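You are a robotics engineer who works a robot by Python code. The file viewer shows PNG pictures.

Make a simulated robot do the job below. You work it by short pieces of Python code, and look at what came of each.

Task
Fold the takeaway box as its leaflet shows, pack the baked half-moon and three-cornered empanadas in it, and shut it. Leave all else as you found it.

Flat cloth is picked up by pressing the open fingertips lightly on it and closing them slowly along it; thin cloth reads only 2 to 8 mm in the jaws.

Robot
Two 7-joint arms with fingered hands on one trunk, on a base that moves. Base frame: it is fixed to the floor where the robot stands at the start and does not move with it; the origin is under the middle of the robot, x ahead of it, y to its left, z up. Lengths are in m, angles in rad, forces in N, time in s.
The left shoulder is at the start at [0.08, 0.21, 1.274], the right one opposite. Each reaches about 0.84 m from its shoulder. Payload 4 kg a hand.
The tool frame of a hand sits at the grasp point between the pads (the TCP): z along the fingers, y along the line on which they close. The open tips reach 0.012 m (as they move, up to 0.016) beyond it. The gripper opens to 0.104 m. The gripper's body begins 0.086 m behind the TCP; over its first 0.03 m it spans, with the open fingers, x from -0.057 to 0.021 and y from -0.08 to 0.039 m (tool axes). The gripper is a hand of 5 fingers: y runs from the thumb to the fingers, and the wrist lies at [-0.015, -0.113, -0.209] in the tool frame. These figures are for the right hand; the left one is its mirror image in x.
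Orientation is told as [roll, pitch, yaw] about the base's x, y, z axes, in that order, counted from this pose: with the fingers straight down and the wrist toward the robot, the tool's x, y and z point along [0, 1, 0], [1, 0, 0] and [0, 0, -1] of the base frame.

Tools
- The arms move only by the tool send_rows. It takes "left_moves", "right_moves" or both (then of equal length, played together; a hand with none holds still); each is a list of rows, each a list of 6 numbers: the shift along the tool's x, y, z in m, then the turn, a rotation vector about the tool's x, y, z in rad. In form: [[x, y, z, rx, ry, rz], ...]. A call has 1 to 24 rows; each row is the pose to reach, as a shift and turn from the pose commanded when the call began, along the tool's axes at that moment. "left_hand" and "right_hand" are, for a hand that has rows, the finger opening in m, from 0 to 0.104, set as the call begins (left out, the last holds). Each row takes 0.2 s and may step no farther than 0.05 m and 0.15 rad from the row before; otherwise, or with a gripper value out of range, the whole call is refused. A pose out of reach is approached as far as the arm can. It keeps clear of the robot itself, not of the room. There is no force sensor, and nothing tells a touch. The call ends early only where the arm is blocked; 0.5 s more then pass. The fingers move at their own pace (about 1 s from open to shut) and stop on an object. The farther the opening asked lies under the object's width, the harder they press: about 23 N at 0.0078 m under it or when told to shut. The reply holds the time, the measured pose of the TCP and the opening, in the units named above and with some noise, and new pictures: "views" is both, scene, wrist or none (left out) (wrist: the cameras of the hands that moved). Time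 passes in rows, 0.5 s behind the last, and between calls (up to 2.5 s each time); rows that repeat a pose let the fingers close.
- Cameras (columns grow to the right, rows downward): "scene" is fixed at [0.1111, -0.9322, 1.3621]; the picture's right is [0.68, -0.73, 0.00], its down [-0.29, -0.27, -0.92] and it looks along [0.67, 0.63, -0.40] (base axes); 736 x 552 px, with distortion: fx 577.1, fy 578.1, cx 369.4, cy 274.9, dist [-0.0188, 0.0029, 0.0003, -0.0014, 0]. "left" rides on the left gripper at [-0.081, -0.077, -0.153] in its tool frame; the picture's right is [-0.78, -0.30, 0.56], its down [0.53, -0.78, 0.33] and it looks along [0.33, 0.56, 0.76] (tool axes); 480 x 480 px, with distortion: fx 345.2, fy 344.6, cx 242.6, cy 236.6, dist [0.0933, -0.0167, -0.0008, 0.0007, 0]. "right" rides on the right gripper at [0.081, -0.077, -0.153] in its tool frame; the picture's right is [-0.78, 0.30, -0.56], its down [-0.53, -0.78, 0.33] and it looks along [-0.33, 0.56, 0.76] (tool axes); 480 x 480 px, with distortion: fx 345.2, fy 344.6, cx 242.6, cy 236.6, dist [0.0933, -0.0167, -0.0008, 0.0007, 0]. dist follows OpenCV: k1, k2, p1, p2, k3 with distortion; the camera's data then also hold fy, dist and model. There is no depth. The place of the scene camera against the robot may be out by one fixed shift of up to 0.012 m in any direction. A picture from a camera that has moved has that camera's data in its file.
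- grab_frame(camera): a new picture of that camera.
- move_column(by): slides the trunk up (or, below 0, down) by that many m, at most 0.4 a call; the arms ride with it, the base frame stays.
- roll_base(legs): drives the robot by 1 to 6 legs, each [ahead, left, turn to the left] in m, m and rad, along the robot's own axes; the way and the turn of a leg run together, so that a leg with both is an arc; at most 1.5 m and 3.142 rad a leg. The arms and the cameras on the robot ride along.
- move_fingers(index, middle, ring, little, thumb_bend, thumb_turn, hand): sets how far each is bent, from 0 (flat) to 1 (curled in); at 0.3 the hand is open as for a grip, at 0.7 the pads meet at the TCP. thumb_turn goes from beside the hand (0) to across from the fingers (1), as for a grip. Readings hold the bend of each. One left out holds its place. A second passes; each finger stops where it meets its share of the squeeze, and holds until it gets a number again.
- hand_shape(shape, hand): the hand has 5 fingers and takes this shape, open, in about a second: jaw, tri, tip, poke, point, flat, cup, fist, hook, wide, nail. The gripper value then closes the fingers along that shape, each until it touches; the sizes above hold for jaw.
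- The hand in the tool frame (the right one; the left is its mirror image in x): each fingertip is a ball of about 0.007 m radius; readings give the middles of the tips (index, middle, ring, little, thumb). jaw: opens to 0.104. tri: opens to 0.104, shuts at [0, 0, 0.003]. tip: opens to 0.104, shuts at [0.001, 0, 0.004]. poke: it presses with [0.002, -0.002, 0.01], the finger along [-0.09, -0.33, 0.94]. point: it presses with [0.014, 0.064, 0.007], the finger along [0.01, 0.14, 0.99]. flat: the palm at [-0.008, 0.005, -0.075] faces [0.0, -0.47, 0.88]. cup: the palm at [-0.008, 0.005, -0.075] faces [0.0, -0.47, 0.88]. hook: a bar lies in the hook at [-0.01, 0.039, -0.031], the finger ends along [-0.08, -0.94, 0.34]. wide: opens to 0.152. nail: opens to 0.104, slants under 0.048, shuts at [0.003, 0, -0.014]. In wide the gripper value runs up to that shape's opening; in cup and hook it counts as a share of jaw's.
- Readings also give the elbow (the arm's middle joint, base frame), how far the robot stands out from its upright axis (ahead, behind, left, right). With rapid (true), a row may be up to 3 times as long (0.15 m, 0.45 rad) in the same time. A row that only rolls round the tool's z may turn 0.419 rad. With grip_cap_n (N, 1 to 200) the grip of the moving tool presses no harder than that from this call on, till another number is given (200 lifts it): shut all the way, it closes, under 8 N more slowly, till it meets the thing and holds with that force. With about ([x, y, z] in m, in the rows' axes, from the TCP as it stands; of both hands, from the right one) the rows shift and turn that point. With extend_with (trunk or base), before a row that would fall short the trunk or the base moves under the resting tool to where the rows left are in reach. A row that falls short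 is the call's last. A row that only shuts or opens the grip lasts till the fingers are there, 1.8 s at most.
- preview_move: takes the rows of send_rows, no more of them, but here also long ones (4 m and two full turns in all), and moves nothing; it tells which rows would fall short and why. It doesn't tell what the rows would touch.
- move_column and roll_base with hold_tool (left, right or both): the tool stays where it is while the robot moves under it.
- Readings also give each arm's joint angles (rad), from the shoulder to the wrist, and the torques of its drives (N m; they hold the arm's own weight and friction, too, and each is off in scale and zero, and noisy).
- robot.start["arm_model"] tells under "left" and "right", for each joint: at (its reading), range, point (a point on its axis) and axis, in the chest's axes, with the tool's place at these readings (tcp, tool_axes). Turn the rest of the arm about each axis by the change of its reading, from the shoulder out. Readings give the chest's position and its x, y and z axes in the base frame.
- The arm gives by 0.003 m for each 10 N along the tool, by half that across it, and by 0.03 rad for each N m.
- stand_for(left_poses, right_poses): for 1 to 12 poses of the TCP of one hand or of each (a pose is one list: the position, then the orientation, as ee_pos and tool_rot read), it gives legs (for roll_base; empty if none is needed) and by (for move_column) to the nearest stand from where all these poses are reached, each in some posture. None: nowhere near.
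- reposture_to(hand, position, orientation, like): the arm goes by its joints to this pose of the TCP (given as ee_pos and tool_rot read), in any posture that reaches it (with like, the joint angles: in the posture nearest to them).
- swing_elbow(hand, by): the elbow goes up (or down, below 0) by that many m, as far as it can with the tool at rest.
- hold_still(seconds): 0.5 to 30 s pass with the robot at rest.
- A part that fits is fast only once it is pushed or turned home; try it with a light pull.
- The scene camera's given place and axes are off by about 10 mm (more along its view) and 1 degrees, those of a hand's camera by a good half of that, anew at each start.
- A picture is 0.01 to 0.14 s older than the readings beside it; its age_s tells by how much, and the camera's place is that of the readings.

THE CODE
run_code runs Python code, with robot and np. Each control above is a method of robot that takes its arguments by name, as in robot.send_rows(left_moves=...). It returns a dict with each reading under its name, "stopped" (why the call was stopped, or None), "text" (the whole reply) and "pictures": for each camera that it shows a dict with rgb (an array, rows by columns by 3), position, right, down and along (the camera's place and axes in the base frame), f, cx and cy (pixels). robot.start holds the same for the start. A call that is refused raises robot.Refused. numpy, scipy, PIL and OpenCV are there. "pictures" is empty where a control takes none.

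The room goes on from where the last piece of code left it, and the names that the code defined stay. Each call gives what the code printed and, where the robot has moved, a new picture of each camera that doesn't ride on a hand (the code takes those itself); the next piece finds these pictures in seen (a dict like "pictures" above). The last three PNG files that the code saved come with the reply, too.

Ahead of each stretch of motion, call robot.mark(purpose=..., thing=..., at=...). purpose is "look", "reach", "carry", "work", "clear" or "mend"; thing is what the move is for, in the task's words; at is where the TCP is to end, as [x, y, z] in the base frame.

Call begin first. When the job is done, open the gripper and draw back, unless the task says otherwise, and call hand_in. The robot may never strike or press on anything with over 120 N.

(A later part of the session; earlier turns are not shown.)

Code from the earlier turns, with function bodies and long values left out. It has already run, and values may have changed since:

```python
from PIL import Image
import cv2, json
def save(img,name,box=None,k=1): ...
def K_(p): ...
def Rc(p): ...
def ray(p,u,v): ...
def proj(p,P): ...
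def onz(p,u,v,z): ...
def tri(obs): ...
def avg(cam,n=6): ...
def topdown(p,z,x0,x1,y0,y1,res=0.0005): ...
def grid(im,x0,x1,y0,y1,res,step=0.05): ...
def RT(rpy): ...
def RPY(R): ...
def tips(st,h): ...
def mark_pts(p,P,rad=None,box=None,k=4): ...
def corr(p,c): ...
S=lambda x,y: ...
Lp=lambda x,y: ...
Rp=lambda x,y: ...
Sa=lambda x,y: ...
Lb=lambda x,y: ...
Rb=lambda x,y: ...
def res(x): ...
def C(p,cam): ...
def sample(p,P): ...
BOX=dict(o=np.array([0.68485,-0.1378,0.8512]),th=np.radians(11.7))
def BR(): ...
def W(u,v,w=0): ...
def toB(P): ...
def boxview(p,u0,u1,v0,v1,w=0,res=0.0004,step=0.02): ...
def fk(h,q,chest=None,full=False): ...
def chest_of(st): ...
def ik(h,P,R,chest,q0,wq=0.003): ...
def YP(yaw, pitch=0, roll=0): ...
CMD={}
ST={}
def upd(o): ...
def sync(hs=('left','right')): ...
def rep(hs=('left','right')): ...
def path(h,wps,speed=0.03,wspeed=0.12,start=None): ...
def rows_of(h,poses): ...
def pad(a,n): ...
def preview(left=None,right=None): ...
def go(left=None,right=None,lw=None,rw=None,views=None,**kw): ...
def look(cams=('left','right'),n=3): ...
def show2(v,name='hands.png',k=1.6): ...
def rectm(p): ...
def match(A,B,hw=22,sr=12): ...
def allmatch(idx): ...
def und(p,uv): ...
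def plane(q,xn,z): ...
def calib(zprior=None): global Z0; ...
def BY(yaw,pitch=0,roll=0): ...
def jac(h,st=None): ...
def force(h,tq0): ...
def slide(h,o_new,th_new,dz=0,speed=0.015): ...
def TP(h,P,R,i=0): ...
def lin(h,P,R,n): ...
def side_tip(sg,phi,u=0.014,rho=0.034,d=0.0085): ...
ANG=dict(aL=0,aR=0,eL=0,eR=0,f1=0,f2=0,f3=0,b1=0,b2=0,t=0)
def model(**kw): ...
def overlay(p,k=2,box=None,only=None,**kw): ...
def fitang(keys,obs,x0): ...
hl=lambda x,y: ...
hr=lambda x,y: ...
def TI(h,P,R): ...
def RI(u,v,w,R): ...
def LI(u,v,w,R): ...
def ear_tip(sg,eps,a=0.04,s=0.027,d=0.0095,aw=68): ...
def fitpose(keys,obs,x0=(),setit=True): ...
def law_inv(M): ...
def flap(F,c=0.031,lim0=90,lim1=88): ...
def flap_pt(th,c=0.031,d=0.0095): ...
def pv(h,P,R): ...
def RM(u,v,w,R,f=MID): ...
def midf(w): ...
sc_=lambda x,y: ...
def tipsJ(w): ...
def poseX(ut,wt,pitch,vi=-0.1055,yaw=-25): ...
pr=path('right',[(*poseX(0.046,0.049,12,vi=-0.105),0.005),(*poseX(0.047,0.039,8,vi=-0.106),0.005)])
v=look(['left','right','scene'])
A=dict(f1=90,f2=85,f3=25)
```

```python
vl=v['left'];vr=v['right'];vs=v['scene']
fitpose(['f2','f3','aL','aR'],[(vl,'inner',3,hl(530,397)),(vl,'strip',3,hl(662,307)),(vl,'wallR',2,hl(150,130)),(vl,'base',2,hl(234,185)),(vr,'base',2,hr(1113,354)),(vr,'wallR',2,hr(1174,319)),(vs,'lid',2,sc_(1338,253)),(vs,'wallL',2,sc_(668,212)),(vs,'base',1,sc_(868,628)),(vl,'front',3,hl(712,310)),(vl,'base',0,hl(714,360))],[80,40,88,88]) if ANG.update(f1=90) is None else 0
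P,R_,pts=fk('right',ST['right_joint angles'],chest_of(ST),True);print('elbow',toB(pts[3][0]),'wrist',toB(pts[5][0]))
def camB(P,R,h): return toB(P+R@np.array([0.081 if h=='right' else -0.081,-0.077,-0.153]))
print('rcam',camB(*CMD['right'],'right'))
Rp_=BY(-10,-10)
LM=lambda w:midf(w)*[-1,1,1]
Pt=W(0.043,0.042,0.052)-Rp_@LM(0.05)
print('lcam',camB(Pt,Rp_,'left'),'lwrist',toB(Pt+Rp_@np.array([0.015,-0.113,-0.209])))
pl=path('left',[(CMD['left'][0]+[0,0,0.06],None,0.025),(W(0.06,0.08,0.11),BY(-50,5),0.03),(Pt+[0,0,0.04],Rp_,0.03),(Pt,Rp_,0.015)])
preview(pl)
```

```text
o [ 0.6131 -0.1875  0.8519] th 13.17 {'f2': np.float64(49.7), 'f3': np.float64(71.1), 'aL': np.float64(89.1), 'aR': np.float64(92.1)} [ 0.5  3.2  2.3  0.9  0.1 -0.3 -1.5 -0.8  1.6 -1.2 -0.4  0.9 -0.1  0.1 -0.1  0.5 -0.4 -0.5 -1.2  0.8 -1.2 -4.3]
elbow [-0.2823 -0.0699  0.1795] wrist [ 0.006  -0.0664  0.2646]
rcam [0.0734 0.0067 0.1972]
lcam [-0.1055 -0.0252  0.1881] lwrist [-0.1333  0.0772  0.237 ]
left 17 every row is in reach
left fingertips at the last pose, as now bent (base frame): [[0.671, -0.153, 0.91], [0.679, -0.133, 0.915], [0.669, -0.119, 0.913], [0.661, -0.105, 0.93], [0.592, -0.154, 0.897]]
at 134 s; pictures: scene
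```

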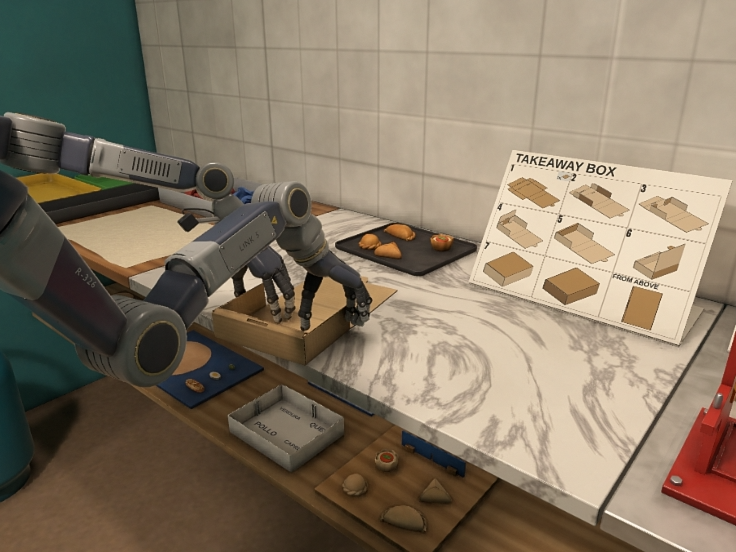

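```python
robot.mark(purpose='work',thing='inner wall of the takeaway box',at=list(CMD['right'][0]))
pr=path('right',[(*poseX(0.038,0.05,11,vi=-0.1055),0.005)])
o=go(None,pr)
o=upd(robot.swing_elbow(hand='right',by=0.09));rep(['right'])
P,R_,pts=fk('right',ST['right_joint angles'],chest_of(ST),True);print('elbow',toB(pts[3][0]),'wrist',toB(pts[5][0]),toB(tips(ST,'right'))[[0,4]])
v=look(['left','right','scene']);A=dict(f1=90,f2=65,f3=42);save(np.hstack([overlay(v['left'],1.6,**A),overlay(v['right'],1.6,**A)]),'b.png')
```

```text
right pos [ 0.7116 -0.2583  0.8971] box [ 0.0797 -0.0914  0.0452] err mm [-0.5  0.3  1.7] rot err [-0.002 -0.003 -0.004] w 0.0792 
   bend [0.39, 0.4, 0.39, 0.42, 0.4, 0.98] q [0.375, 1.059, -1.339, 1.117, 0.639, -1.262, 0.97] tq [-0.42, 11.81, 3.06, 2.57, 0.02, -0.14, -0.2]
elbow [-0.2541 -0.2227  0.2735] wrist [ 0.0066 -0.073   0.2735] [[ 0.1231 -0.1053  0.0322]
 [ 0.0399 -0.0704  0.0496]]
at 137 s; pictures: scene, b.png
```

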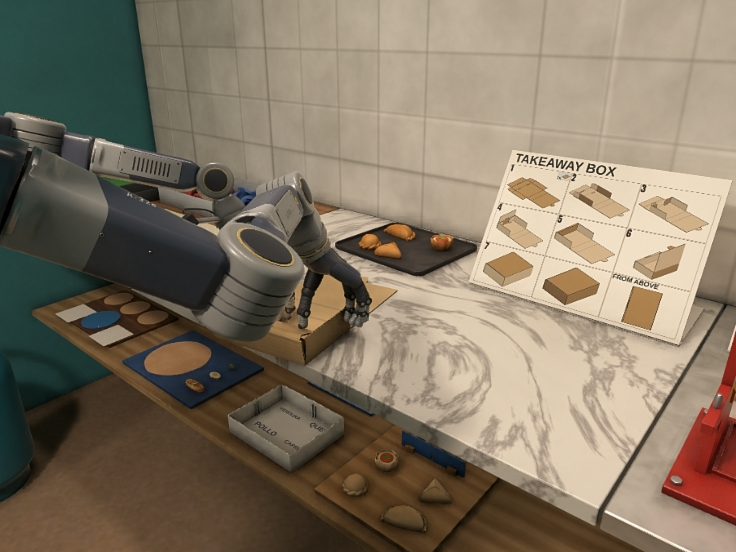

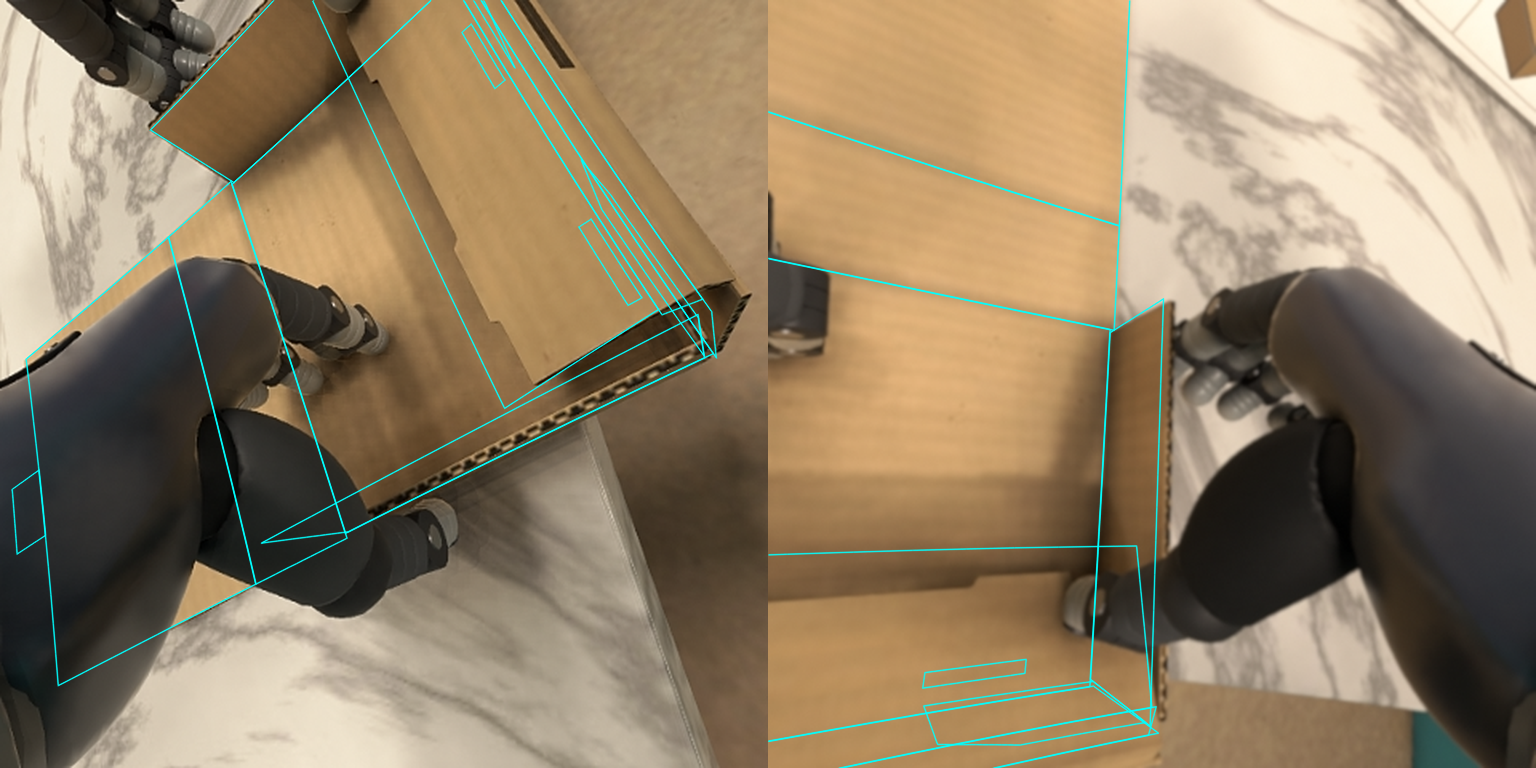

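```python
pr=path('right',[(*poseX(0.045,0.055,13,vi=-0.105),0.004),(*poseX(0.047,0.059,14,vi=-0.105),0.004)])
robot.mark(purpose='mend',thing='inner wall of the takeaway box',at=list(pr[-1][0]))
o=go(None,pr);rep(['right']);print(toB(tips(ST,'right'))[[0,4]])
v=look(['left','right','scene']);A=dict(f1=90,f2=55,f3=38);save(np.hstack([overlay(v['left'],1.6,**A),overlay(v['right'],1.6,**A)]),'b.png');save(overlay(v['scene'],8,(260,280,380,370),only=['inner','strip','front'],**A),'c.png')
```

```text
right pos [ 0.7189 -0.2572  0.9024] box [ 0.0871 -0.092   0.0505] err mm [-1.5 -0.7  0.4] rot err [-0.003 -0.001 -0.005] w 0.0787 
   bend [0.4, 0.4, 0.39, 0.41, 0.4, 0.98] q [0.326, 1.094, -1.295, 1.023, 0.71, -1.279, 0.904] tq [-0.39, 14.37, 4.27, 3.44, -0.71, 0.7, -0.02]
[[ 0.1298 -0.1056  0.0351]
 [ 0.0451 -0.0706  0.0589]]
at 138 s; pictures: scene, b.png, c.png
```

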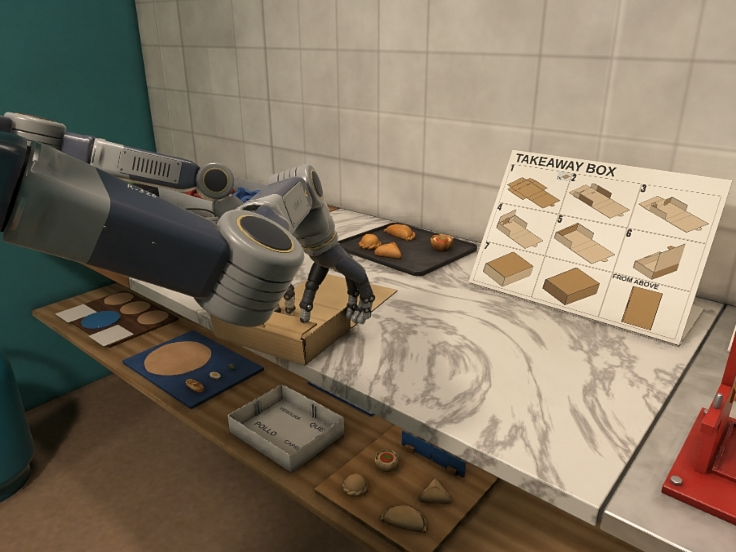

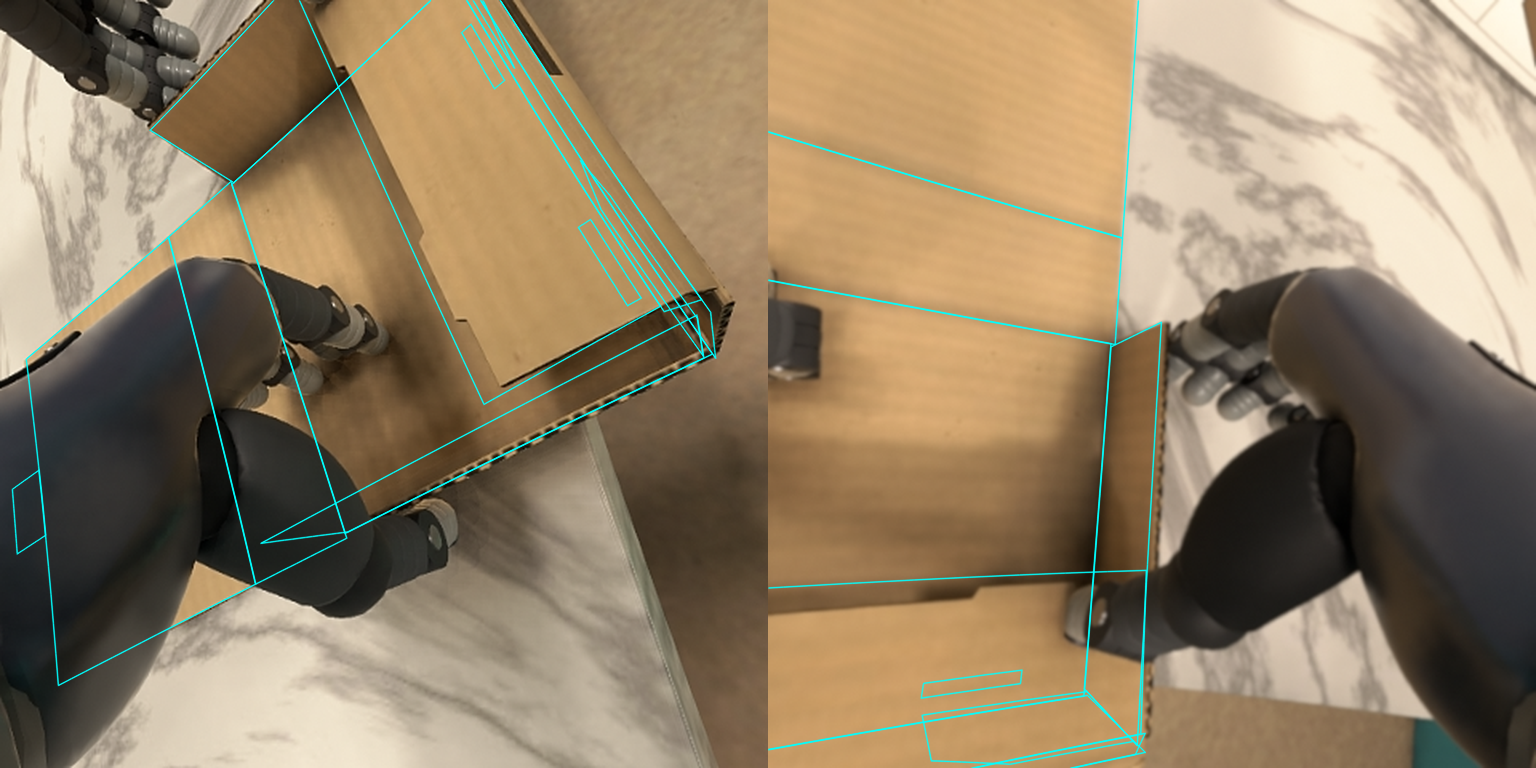

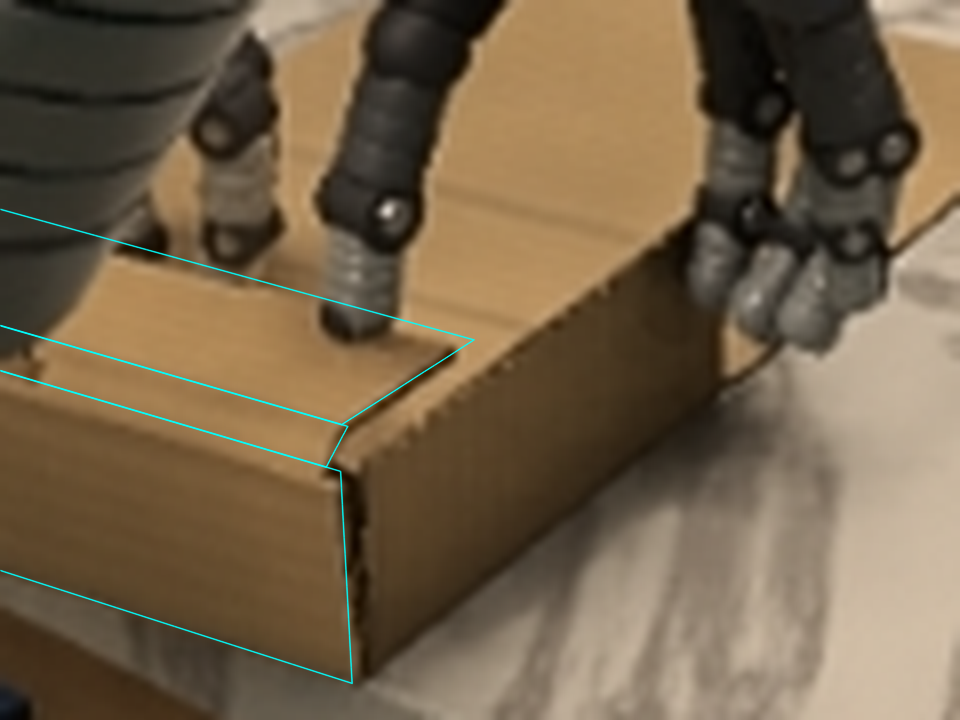

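```python
Rp_=BY(-8,-12)
Pt=W(0.036,0.035,0.082)-Rp_@LM(0.06)
pl=path('left',[(CMD['left'][0]+[0,0,0.012],None,0.006),(CMD['left'][0]+[0,0,0.06],None,0.025)])
robot.mark(purpose='reach',thing='inner wall of the takeaway box',at=list(Pt))
o=go(pl,None,lw=0.09)
pl=path('left',[(W(0.055,0.075,0.105),BY(-50,0),0.03),(Pt,Rp_,0.025)],wspeed=0.14)
o=go(pl,None,lw=0.06);rep();print(toB(tips(ST,'left')),toB(tips(ST,'right'))[[0,4]])
v=look(['left','right','scene']);A=dict(f1=84,f2=55,f3=45);save(np.hstack([overlay(v['left'],1.6,**A),overlay(v['right'],1.6,**A)]),'b.png');save(overlay(v['scene'],8,(260,280,380,370),only=['inner','strip','front'],**A),'c.png')
```

```text
left pos [ 0.6029 -0.1602  0.9309] box [-0.0038  0.0289  0.079 ] err mm [-1.4 -0.7  0.3] rot err [ 0.001 -0.001  0.002] w 0.061 
   bend [0.47, 0.47, 0.47, 0.47, 0.46, 1.0] q [0.173, 1.168, -1.808, 1.613, 0.286, -1.478, 1.756] tq [-0.41, 10.78, 4.55, 2.05, -1.14, -0.06, 0.03]
right pos [ 0.7198 -0.2574  0.9013] box [ 0.0879 -0.0924  0.0494] err mm [-0.6 -0.9 -0.7] rot err [-0.003 -0.001 -0.007] w 0.0778 
   bend [0.39, 0.4, 0.39, 0.41, 0.4, 0.99] q [0.326, 1.091, -1.297, 1.025, 0.707, -1.278, 0.908] tq [-0.31, 13.36, 3.74, 3.51, -0.51, 0.53, -0.12]
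[[ 0.0321  0.0175  0.0827]
 [ 0.0348  0.0346  0.0825]
 [ 0.0373  0.0503  0.0863]
 [ 0.0383  0.0648  0.0993]
 [-0.0399  0.0337  0.0683]] [[ 0.1306 -0.1061  0.034 ]
 [ 0.0455 -0.0724  0.0575]]
at 142 s; pictures: scene, b.png, c.png
```

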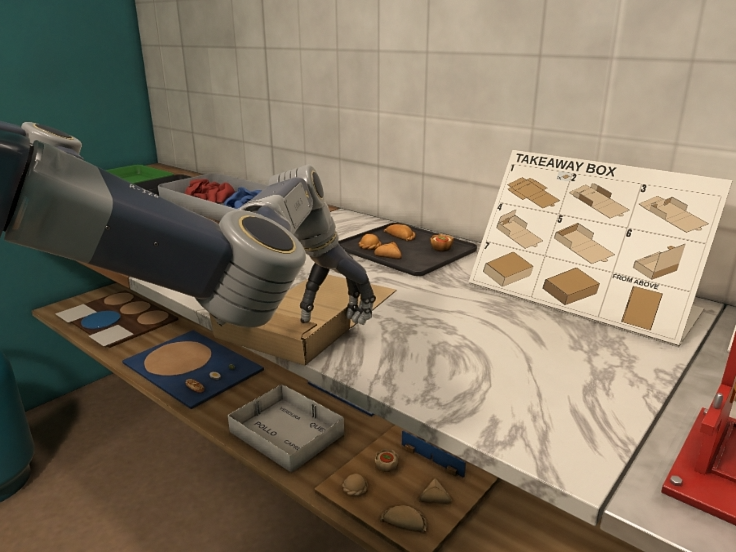

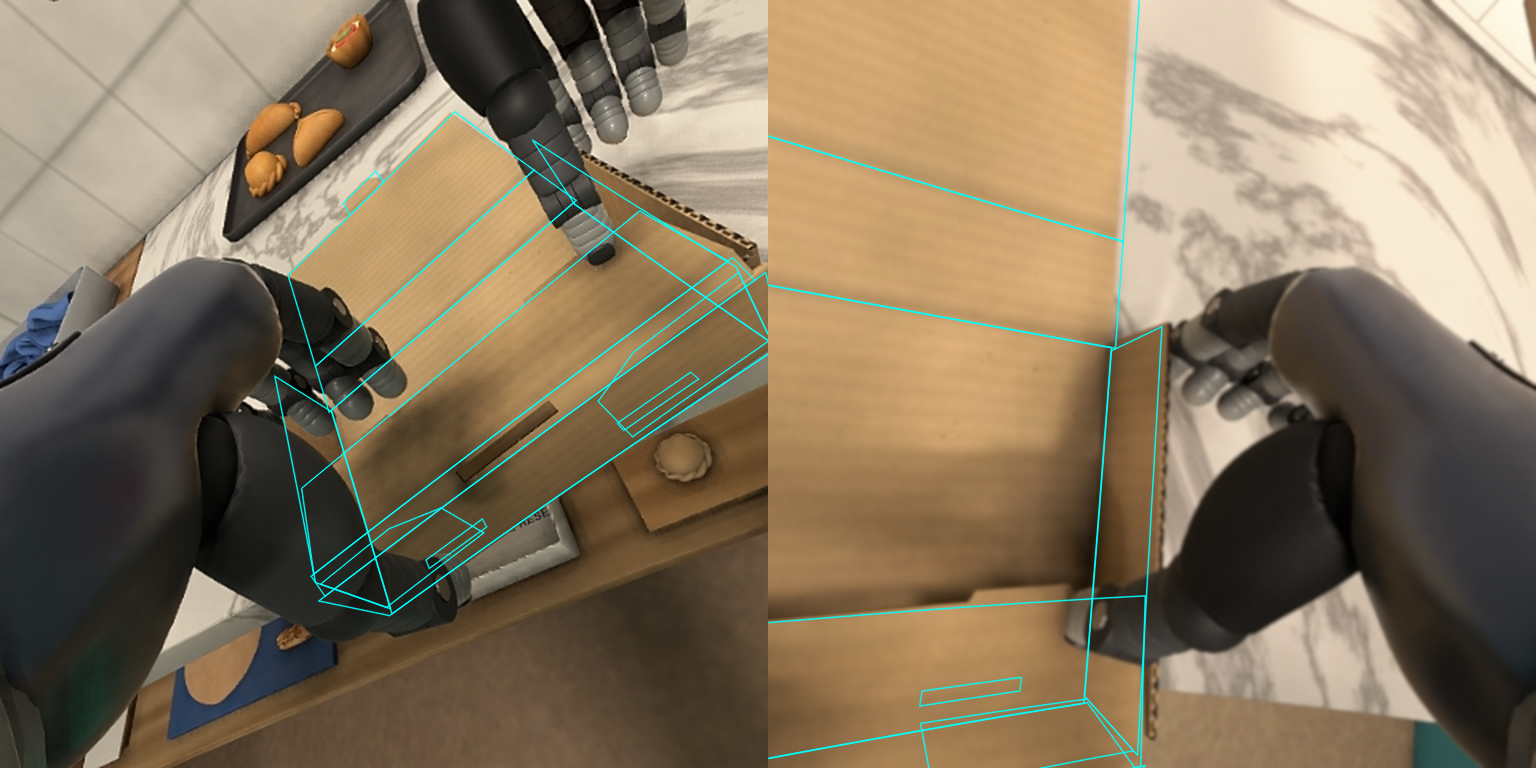

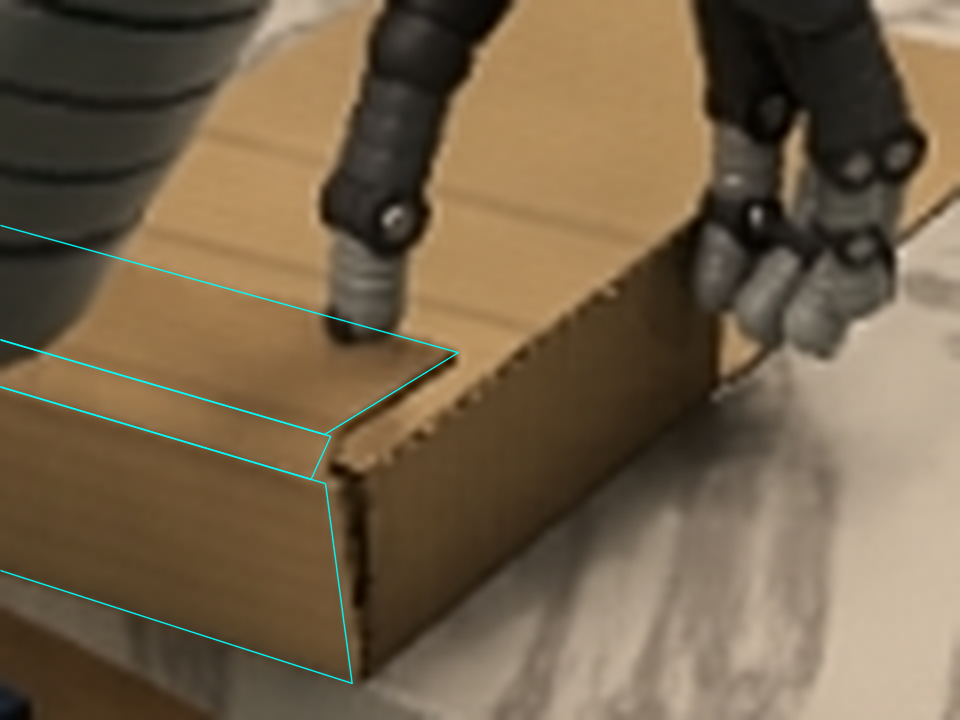

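```python
def LP(u,w,pitch,op,yaw=-5,v=0.03):
    R=BY(yaw,pitch);return W(u,v,w)-R@LM(op),R
pl=path('left',[(*LP(0.033,0.07,-17,0.038),0.008),(*LP(0.036,0.058,-17,0.038),0.007),(*LP(0.038,0.043,-13,0.038),0.006)])
robot.mark(purpose='work',thing='inner wall of the takeaway box',at=list(pl[-1][0]))
o=go(pl,None,lw=0.038);rep();print(toB(tips(ST,'left')),toB(tips(ST,'right'))[[0,4]])
v=look(['left','right','scene']);A=dict(f1=90,f2=55,f3=70);save(np.hstack([overlay(v['left'],1.6,**A),overlay(v['right'],1.6,**A)]),'b.png');save(overlay(v['scene'],8,(260,270,400,370),**A),'c.png')
```

```text
left pos [ 0.6187 -0.1652  0.8984] box [0.0105 0.0204 0.0465] err mm [-0.2 -1.   5.1] rot err [ 0.004 -0.013  0.006] w 0.0396 
   bend [0.55, 0.55, 0.55, 0.55, 0.55, 1.0] q [0.106, 1.115, -1.827, 1.471, 0.229, -1.445, 1.822] tq [-1.08, 8.38, 2.77, 1.37, 0.34, 0.22, -0.05]
right pos [ 0.7194 -0.2574  0.9009] box [ 0.0875 -0.0923  0.049 ] err mm [-1.  -0.9 -1.1] rot err [-0.002 -0.005 -0.004] w 0.0788 
   bend [0.39, 0.4, 0.39, 0.41, 0.4, 0.99] q [0.328, 1.093, -1.297, 1.028, 0.705, -1.278, 0.908] tq [-0.7, 14.61, 4.44, 3.18, -0.48, 0.61, -0.1]
[[ 0.0367  0.0132  0.0485]
 [ 0.0389  0.0286  0.0486]
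 [ 0.039   0.0449  0.052 ]
 [ 0.0377  0.0617  0.0651]
 [-0.0154  0.0224  0.0371]] [[ 0.1318 -0.1063  0.0339]
 [ 0.045  -0.0724  0.057 ]]
at 144 s; pictures: scene, b.png, c.png
```

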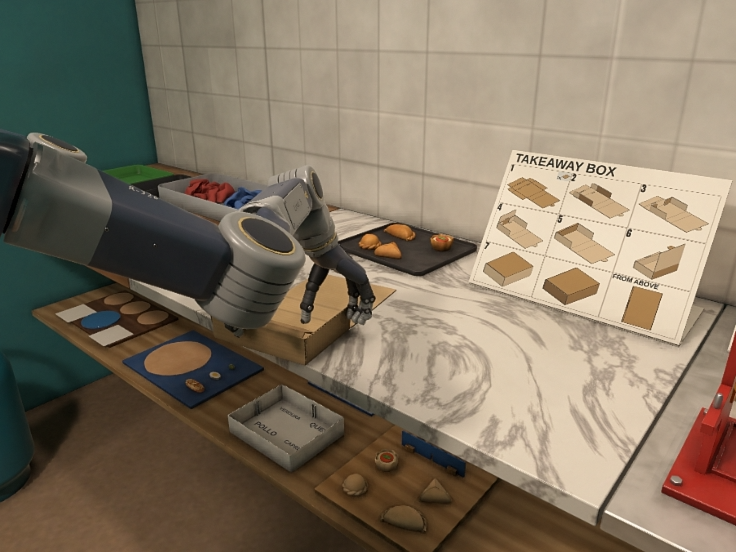

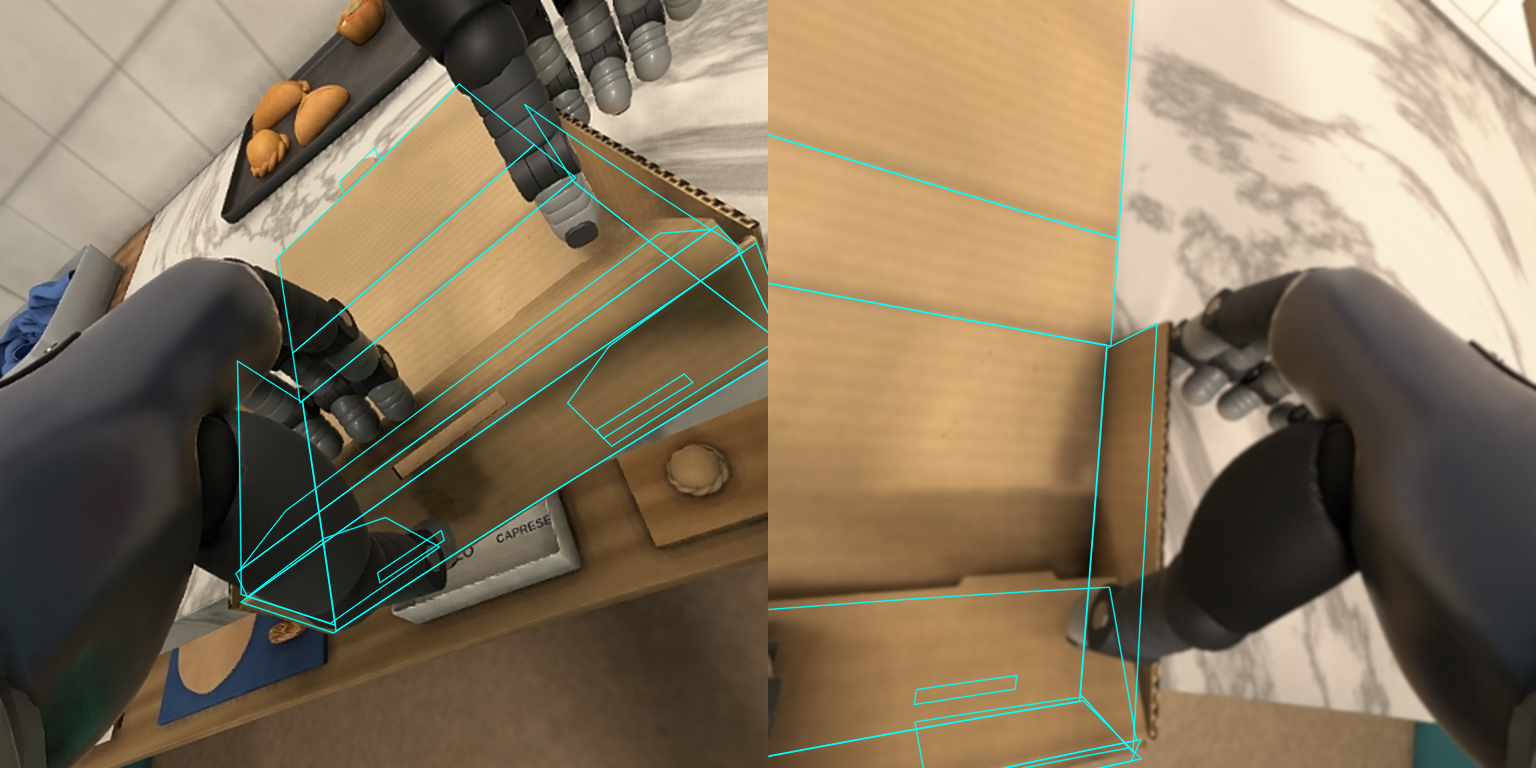

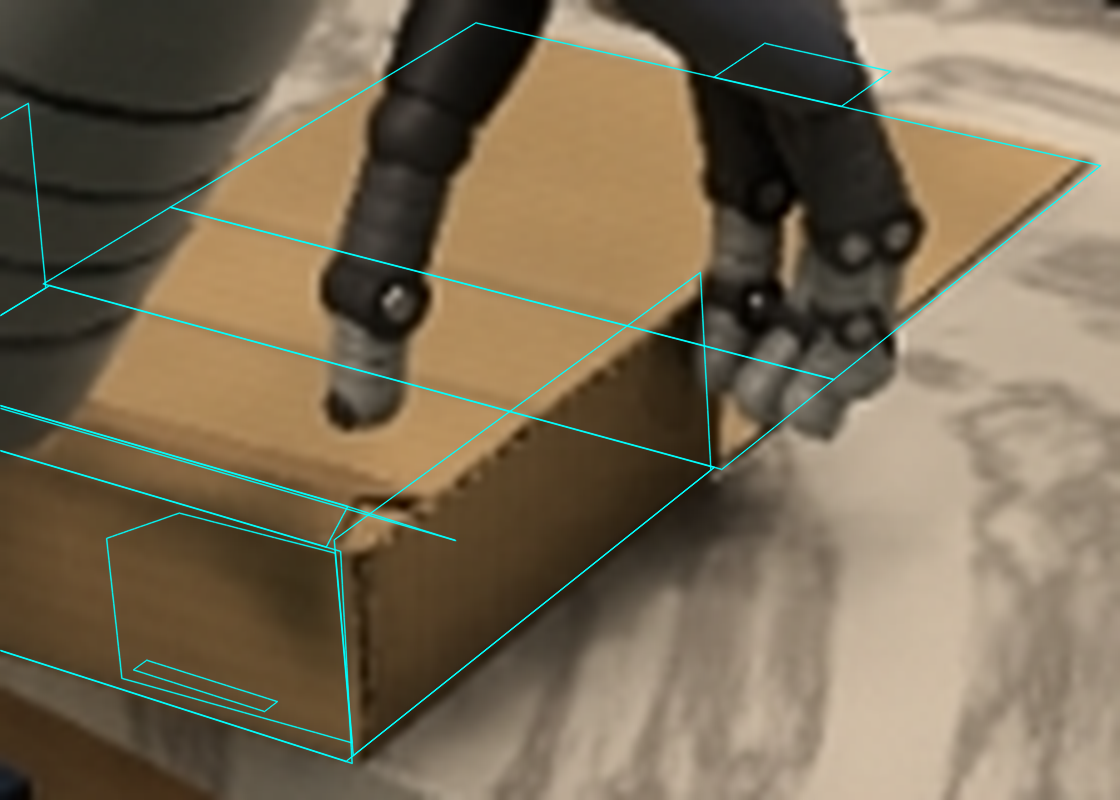

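```python
pl=path('left',[(*LP(0.037,0.034,-9,0.032,yaw=-3),0.005),(*LP(0.030,0.026,-4,0.027,yaw=-2),0.005)])
o=go(pl,None,lw=0.028);rep();print(toB(tips(ST,'left')))
v=look(['left','right','scene']);A=dict(f1=90,f2=55,f3=100);save(np.hstack([overlay(v['left'],1.6,**A),overlay(v['right'],1.6,**A)]),'b.png');save(overlay(v['scene'],8,(260,270,400,370),**A),'c.png')
```

```text
left pos [ 0.622  -0.1672  0.8922] box [0.0132 0.0177 0.0403] err mm [ 4.7 -1.  11.5] rot err [ 0.01  -0.031  0.007] w 0.0362 
   bend [0.56, 0.55, 0.59, 0.6, 0.58, 1.0] q [0.089, 1.114, -1.728, 1.388, 0.379, -1.417, 1.728] tq [-2.88, 2.13, 0.08, 1.9, 2.82, 0.76, -0.14]
right pos [ 0.7194 -0.2571  0.9009] box [ 0.0876 -0.092   0.049 ] err mm [-1.  -0.6 -1.1] rot err [-0.002 -0.005 -0.004] w 0.0788 
   bend [0.39, 0.4, 0.39, 0.41, 0.4, 0.99] q [0.328, 1.093, -1.297, 1.026, 0.705, -1.278, 0.908] tq [-0.89, 14.67, 4.31, 3.6, -0.37, 0.55, -0.05]
[[ 0.0398  0.0119  0.0386]
 [ 0.041   0.0279  0.0405]
 [ 0.0355  0.0451  0.0428]
 [ 0.0359  0.0603  0.0546]
 [-0.0077  0.0188  0.036 ]]
at 145 s; pictures: scene, b.png, c.png
```

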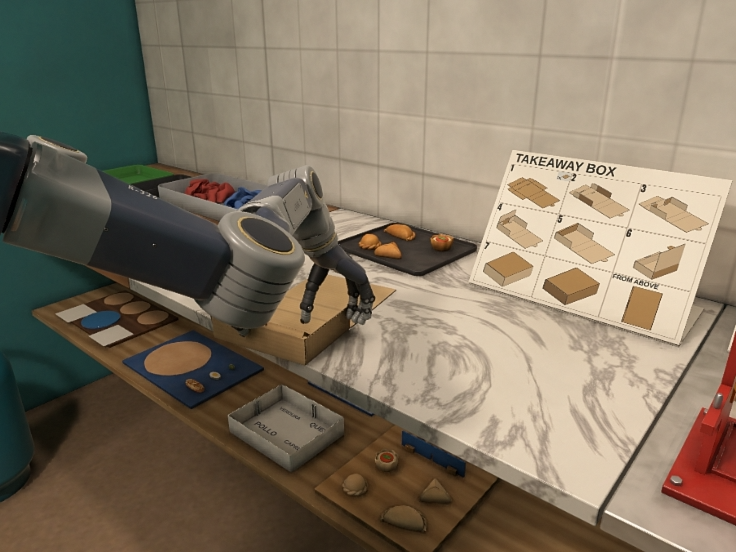

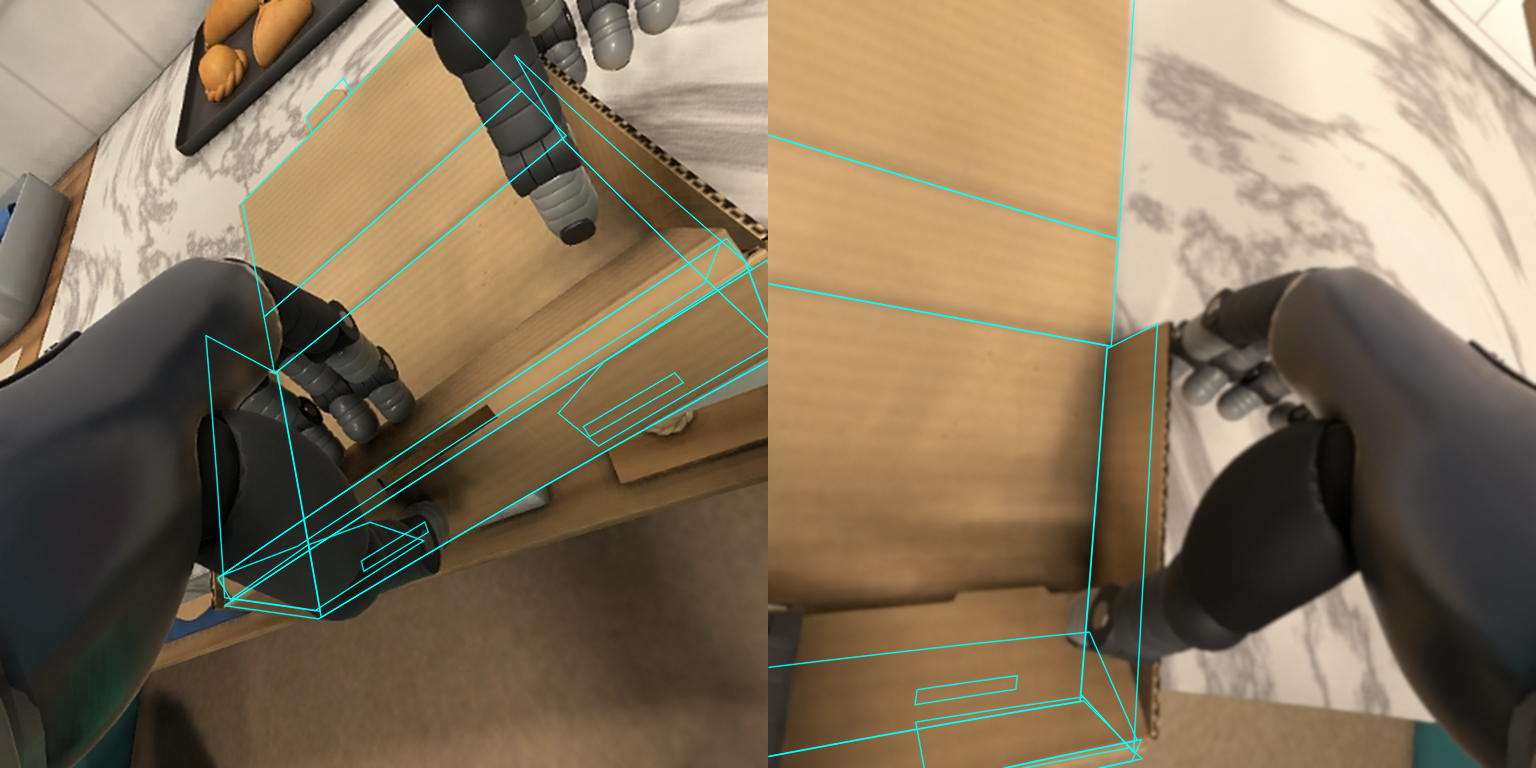

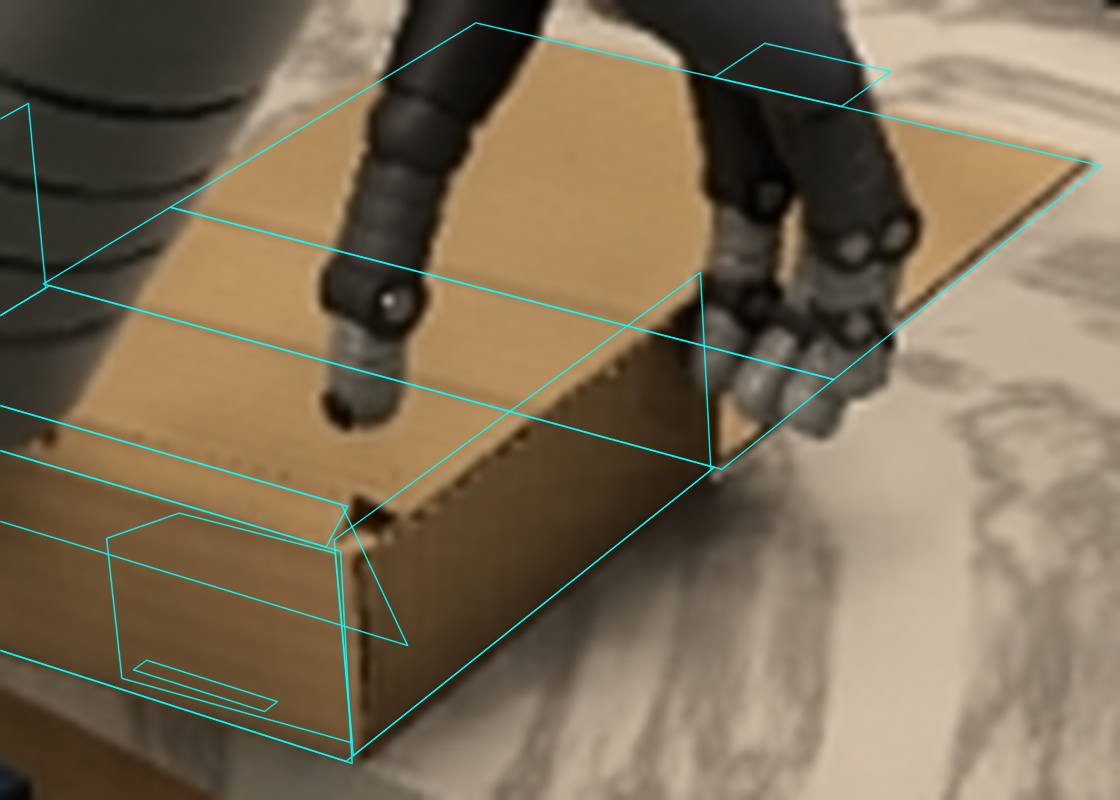

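```python
print(force('left',np.array([-0.41,10.78,4.55,2.05,-1.14,-0.06,0.03])))
v=look(['left','right','scene'],n=6)
def en(p,box,k,g=0.6):
    im=np.array(Image.fromarray(p['rgb']).crop(box).resize(((box[2]-box[0])*k,(box[3]-box[1])*k),Image.LANCZOS)).astype(float)/255
    return (255*np.clip(im**g,0,1)).astype(np.uint8)
save(en(v['left'],(110,100,480,410),4),'a.png');save(en(v['right'],(0,300,280,480),5),'b.png');save(en(v['scene'],(190,300,350,375),9),'c.png')
```

```text
[ 6.2938  2.5005 17.616 ]
at 145 s; pictures: a.png, b.png, c.png
```

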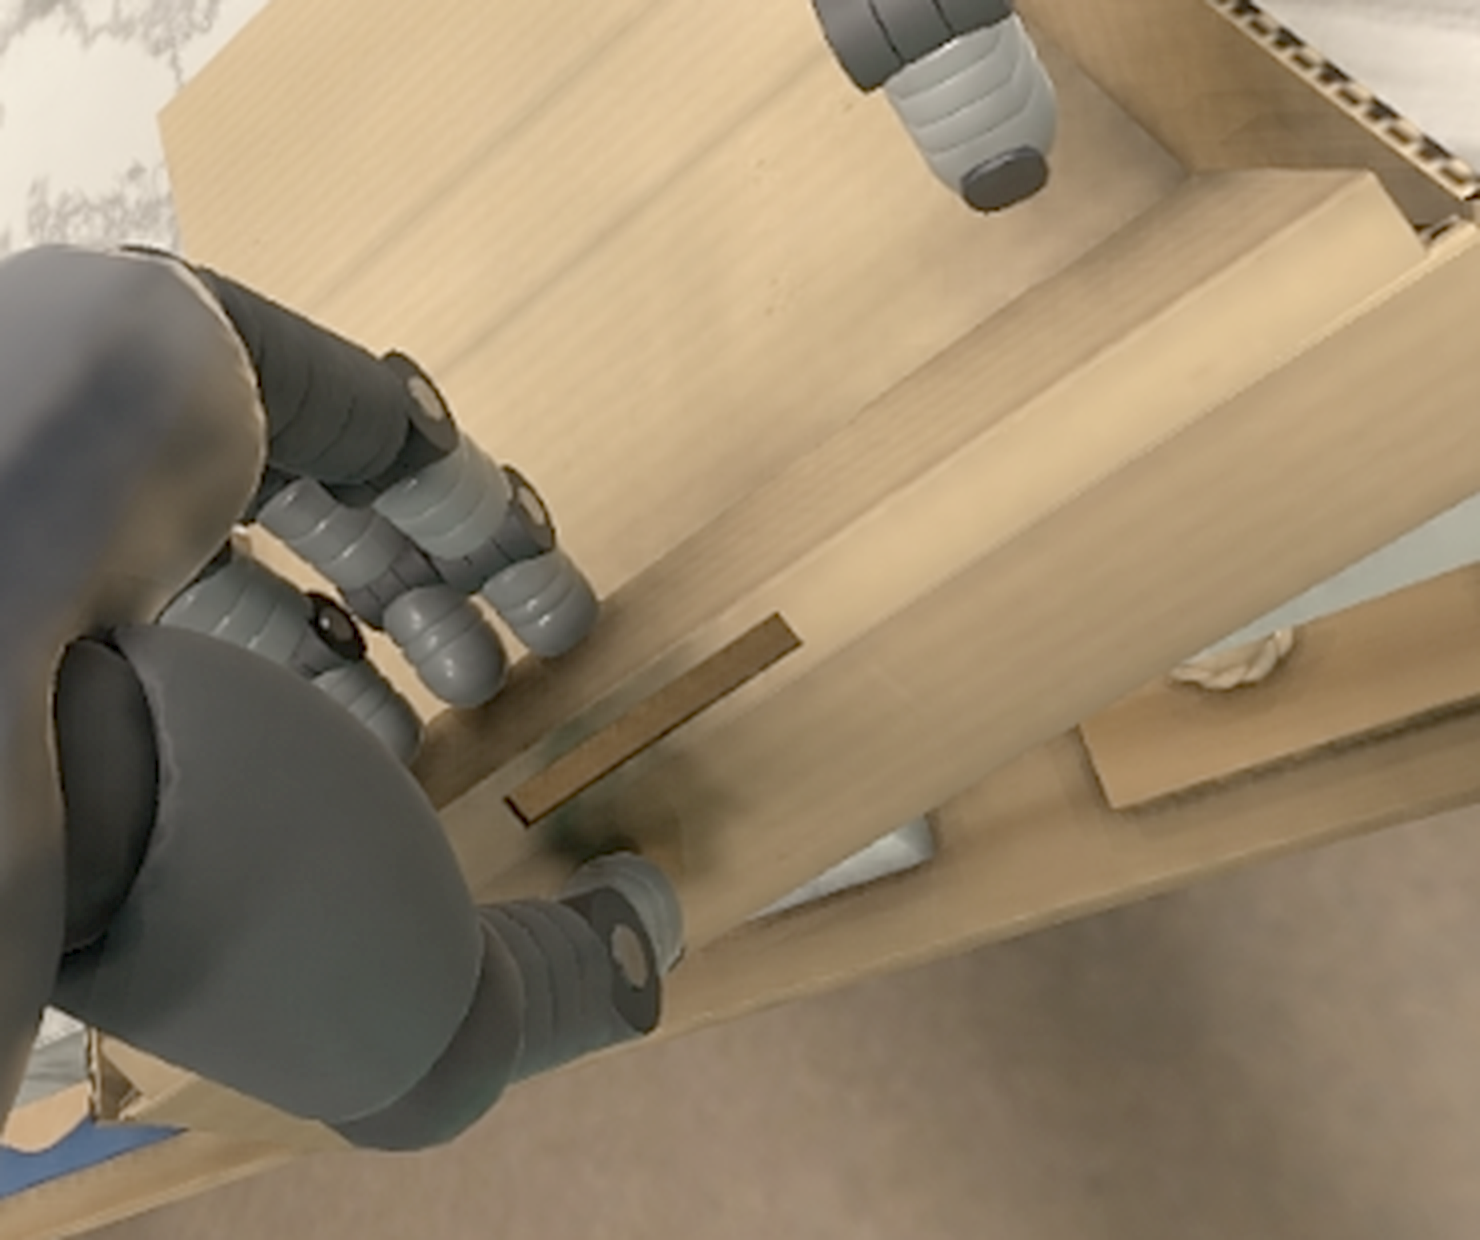

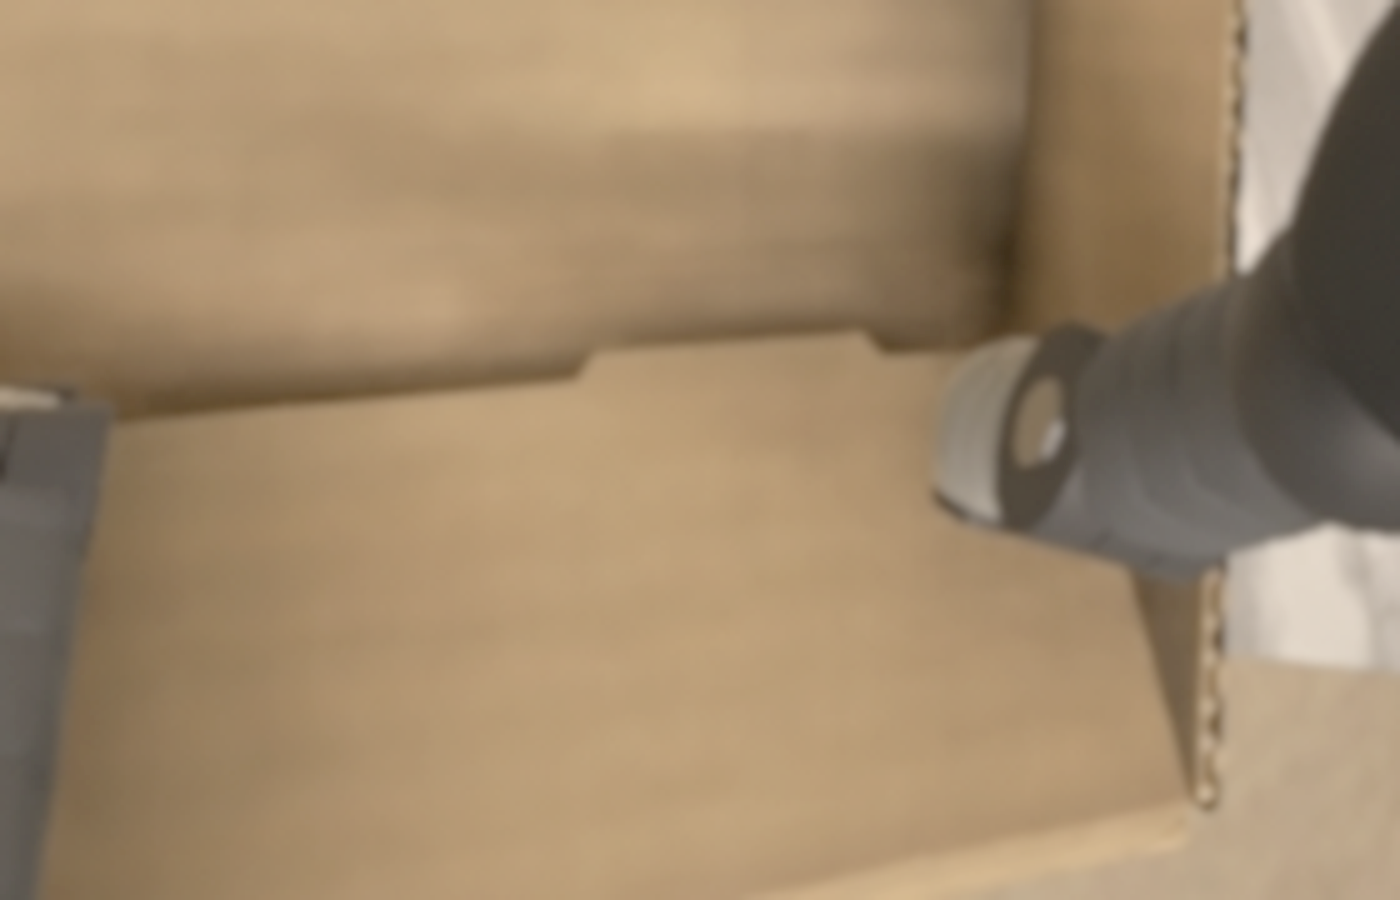

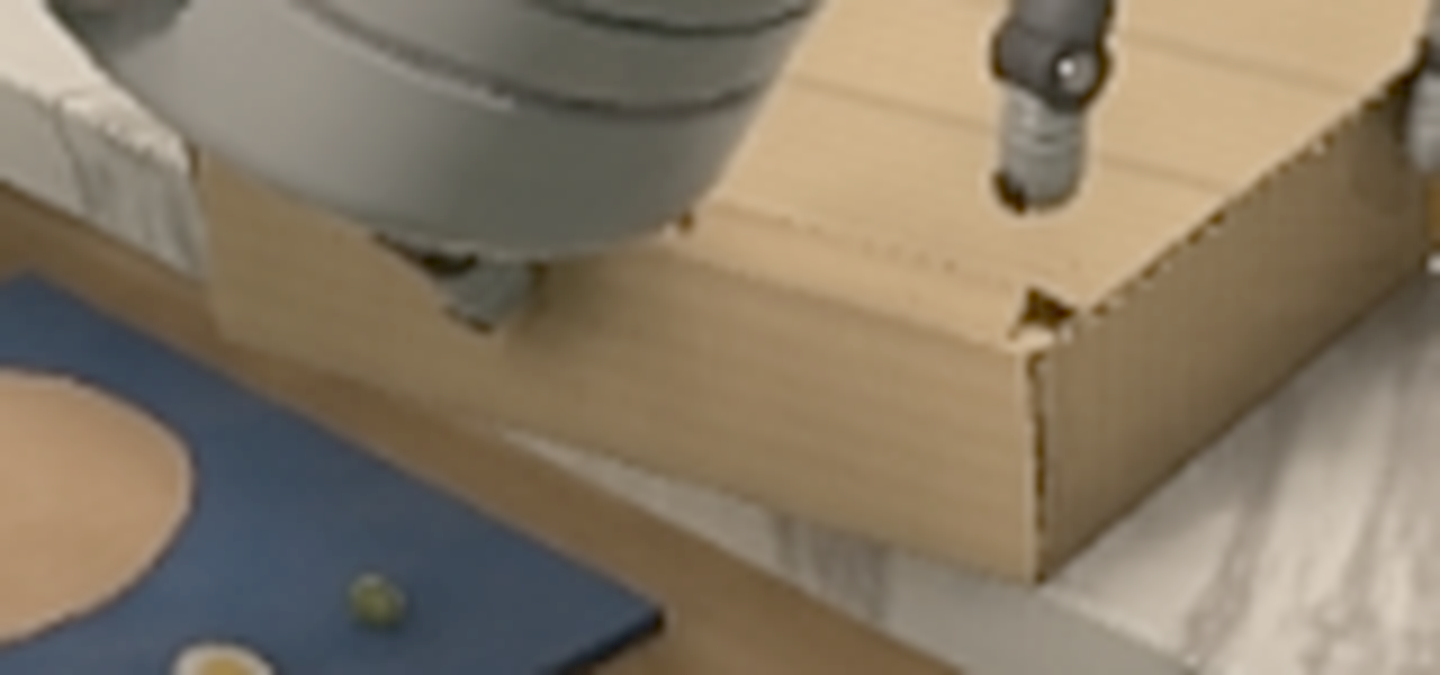

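```python
vl=v['left'];vr=v['right'];vs=v['scene']
def ovl(p,box,k,polys,g=0.6):
    q=C(p,p['cam']);im=en(p,box,k,g).copy()
    for poly,col in polys:
        P=np.array(poly)@BR().T+BOX['o'];cv2.polylines(im,[(((proj(q,P)+.5-box[:2])*k)*8).astype(np.int32)],False,col,1,cv2.LINE_AA,3)
    return im
M=model(f1=90,f2=65,f3=66,aL=86,aR=87)
pol=[(M['front'][[3,2]],(0,255,0)),(M['wallR'][[1,2]],(0,255,0)),(M['wallL'][[1,2]],(0,255,0))]
for e_,col in((90,(0,255,255)),(105,(255,0,0)),(120,(0,0,255))):
    M=model(aL=86,aR=87,eL=e_,eR=e_);pol+=[(M['earR'][[1,2]],col),(M['earL'][[1,2]],col)]
save(np.hstack([en(vl,(430,125,480,185),14),ovl(vl,(430,125,480,185),14,pol)]),'a.png')
save(np.hstack([en(vl,(115,340,175,400),12),ovl(vl,(115,340,175,400),12,pol)]),'b.png')
```

```text
at 145 s; pictures: a.png, b.png
```

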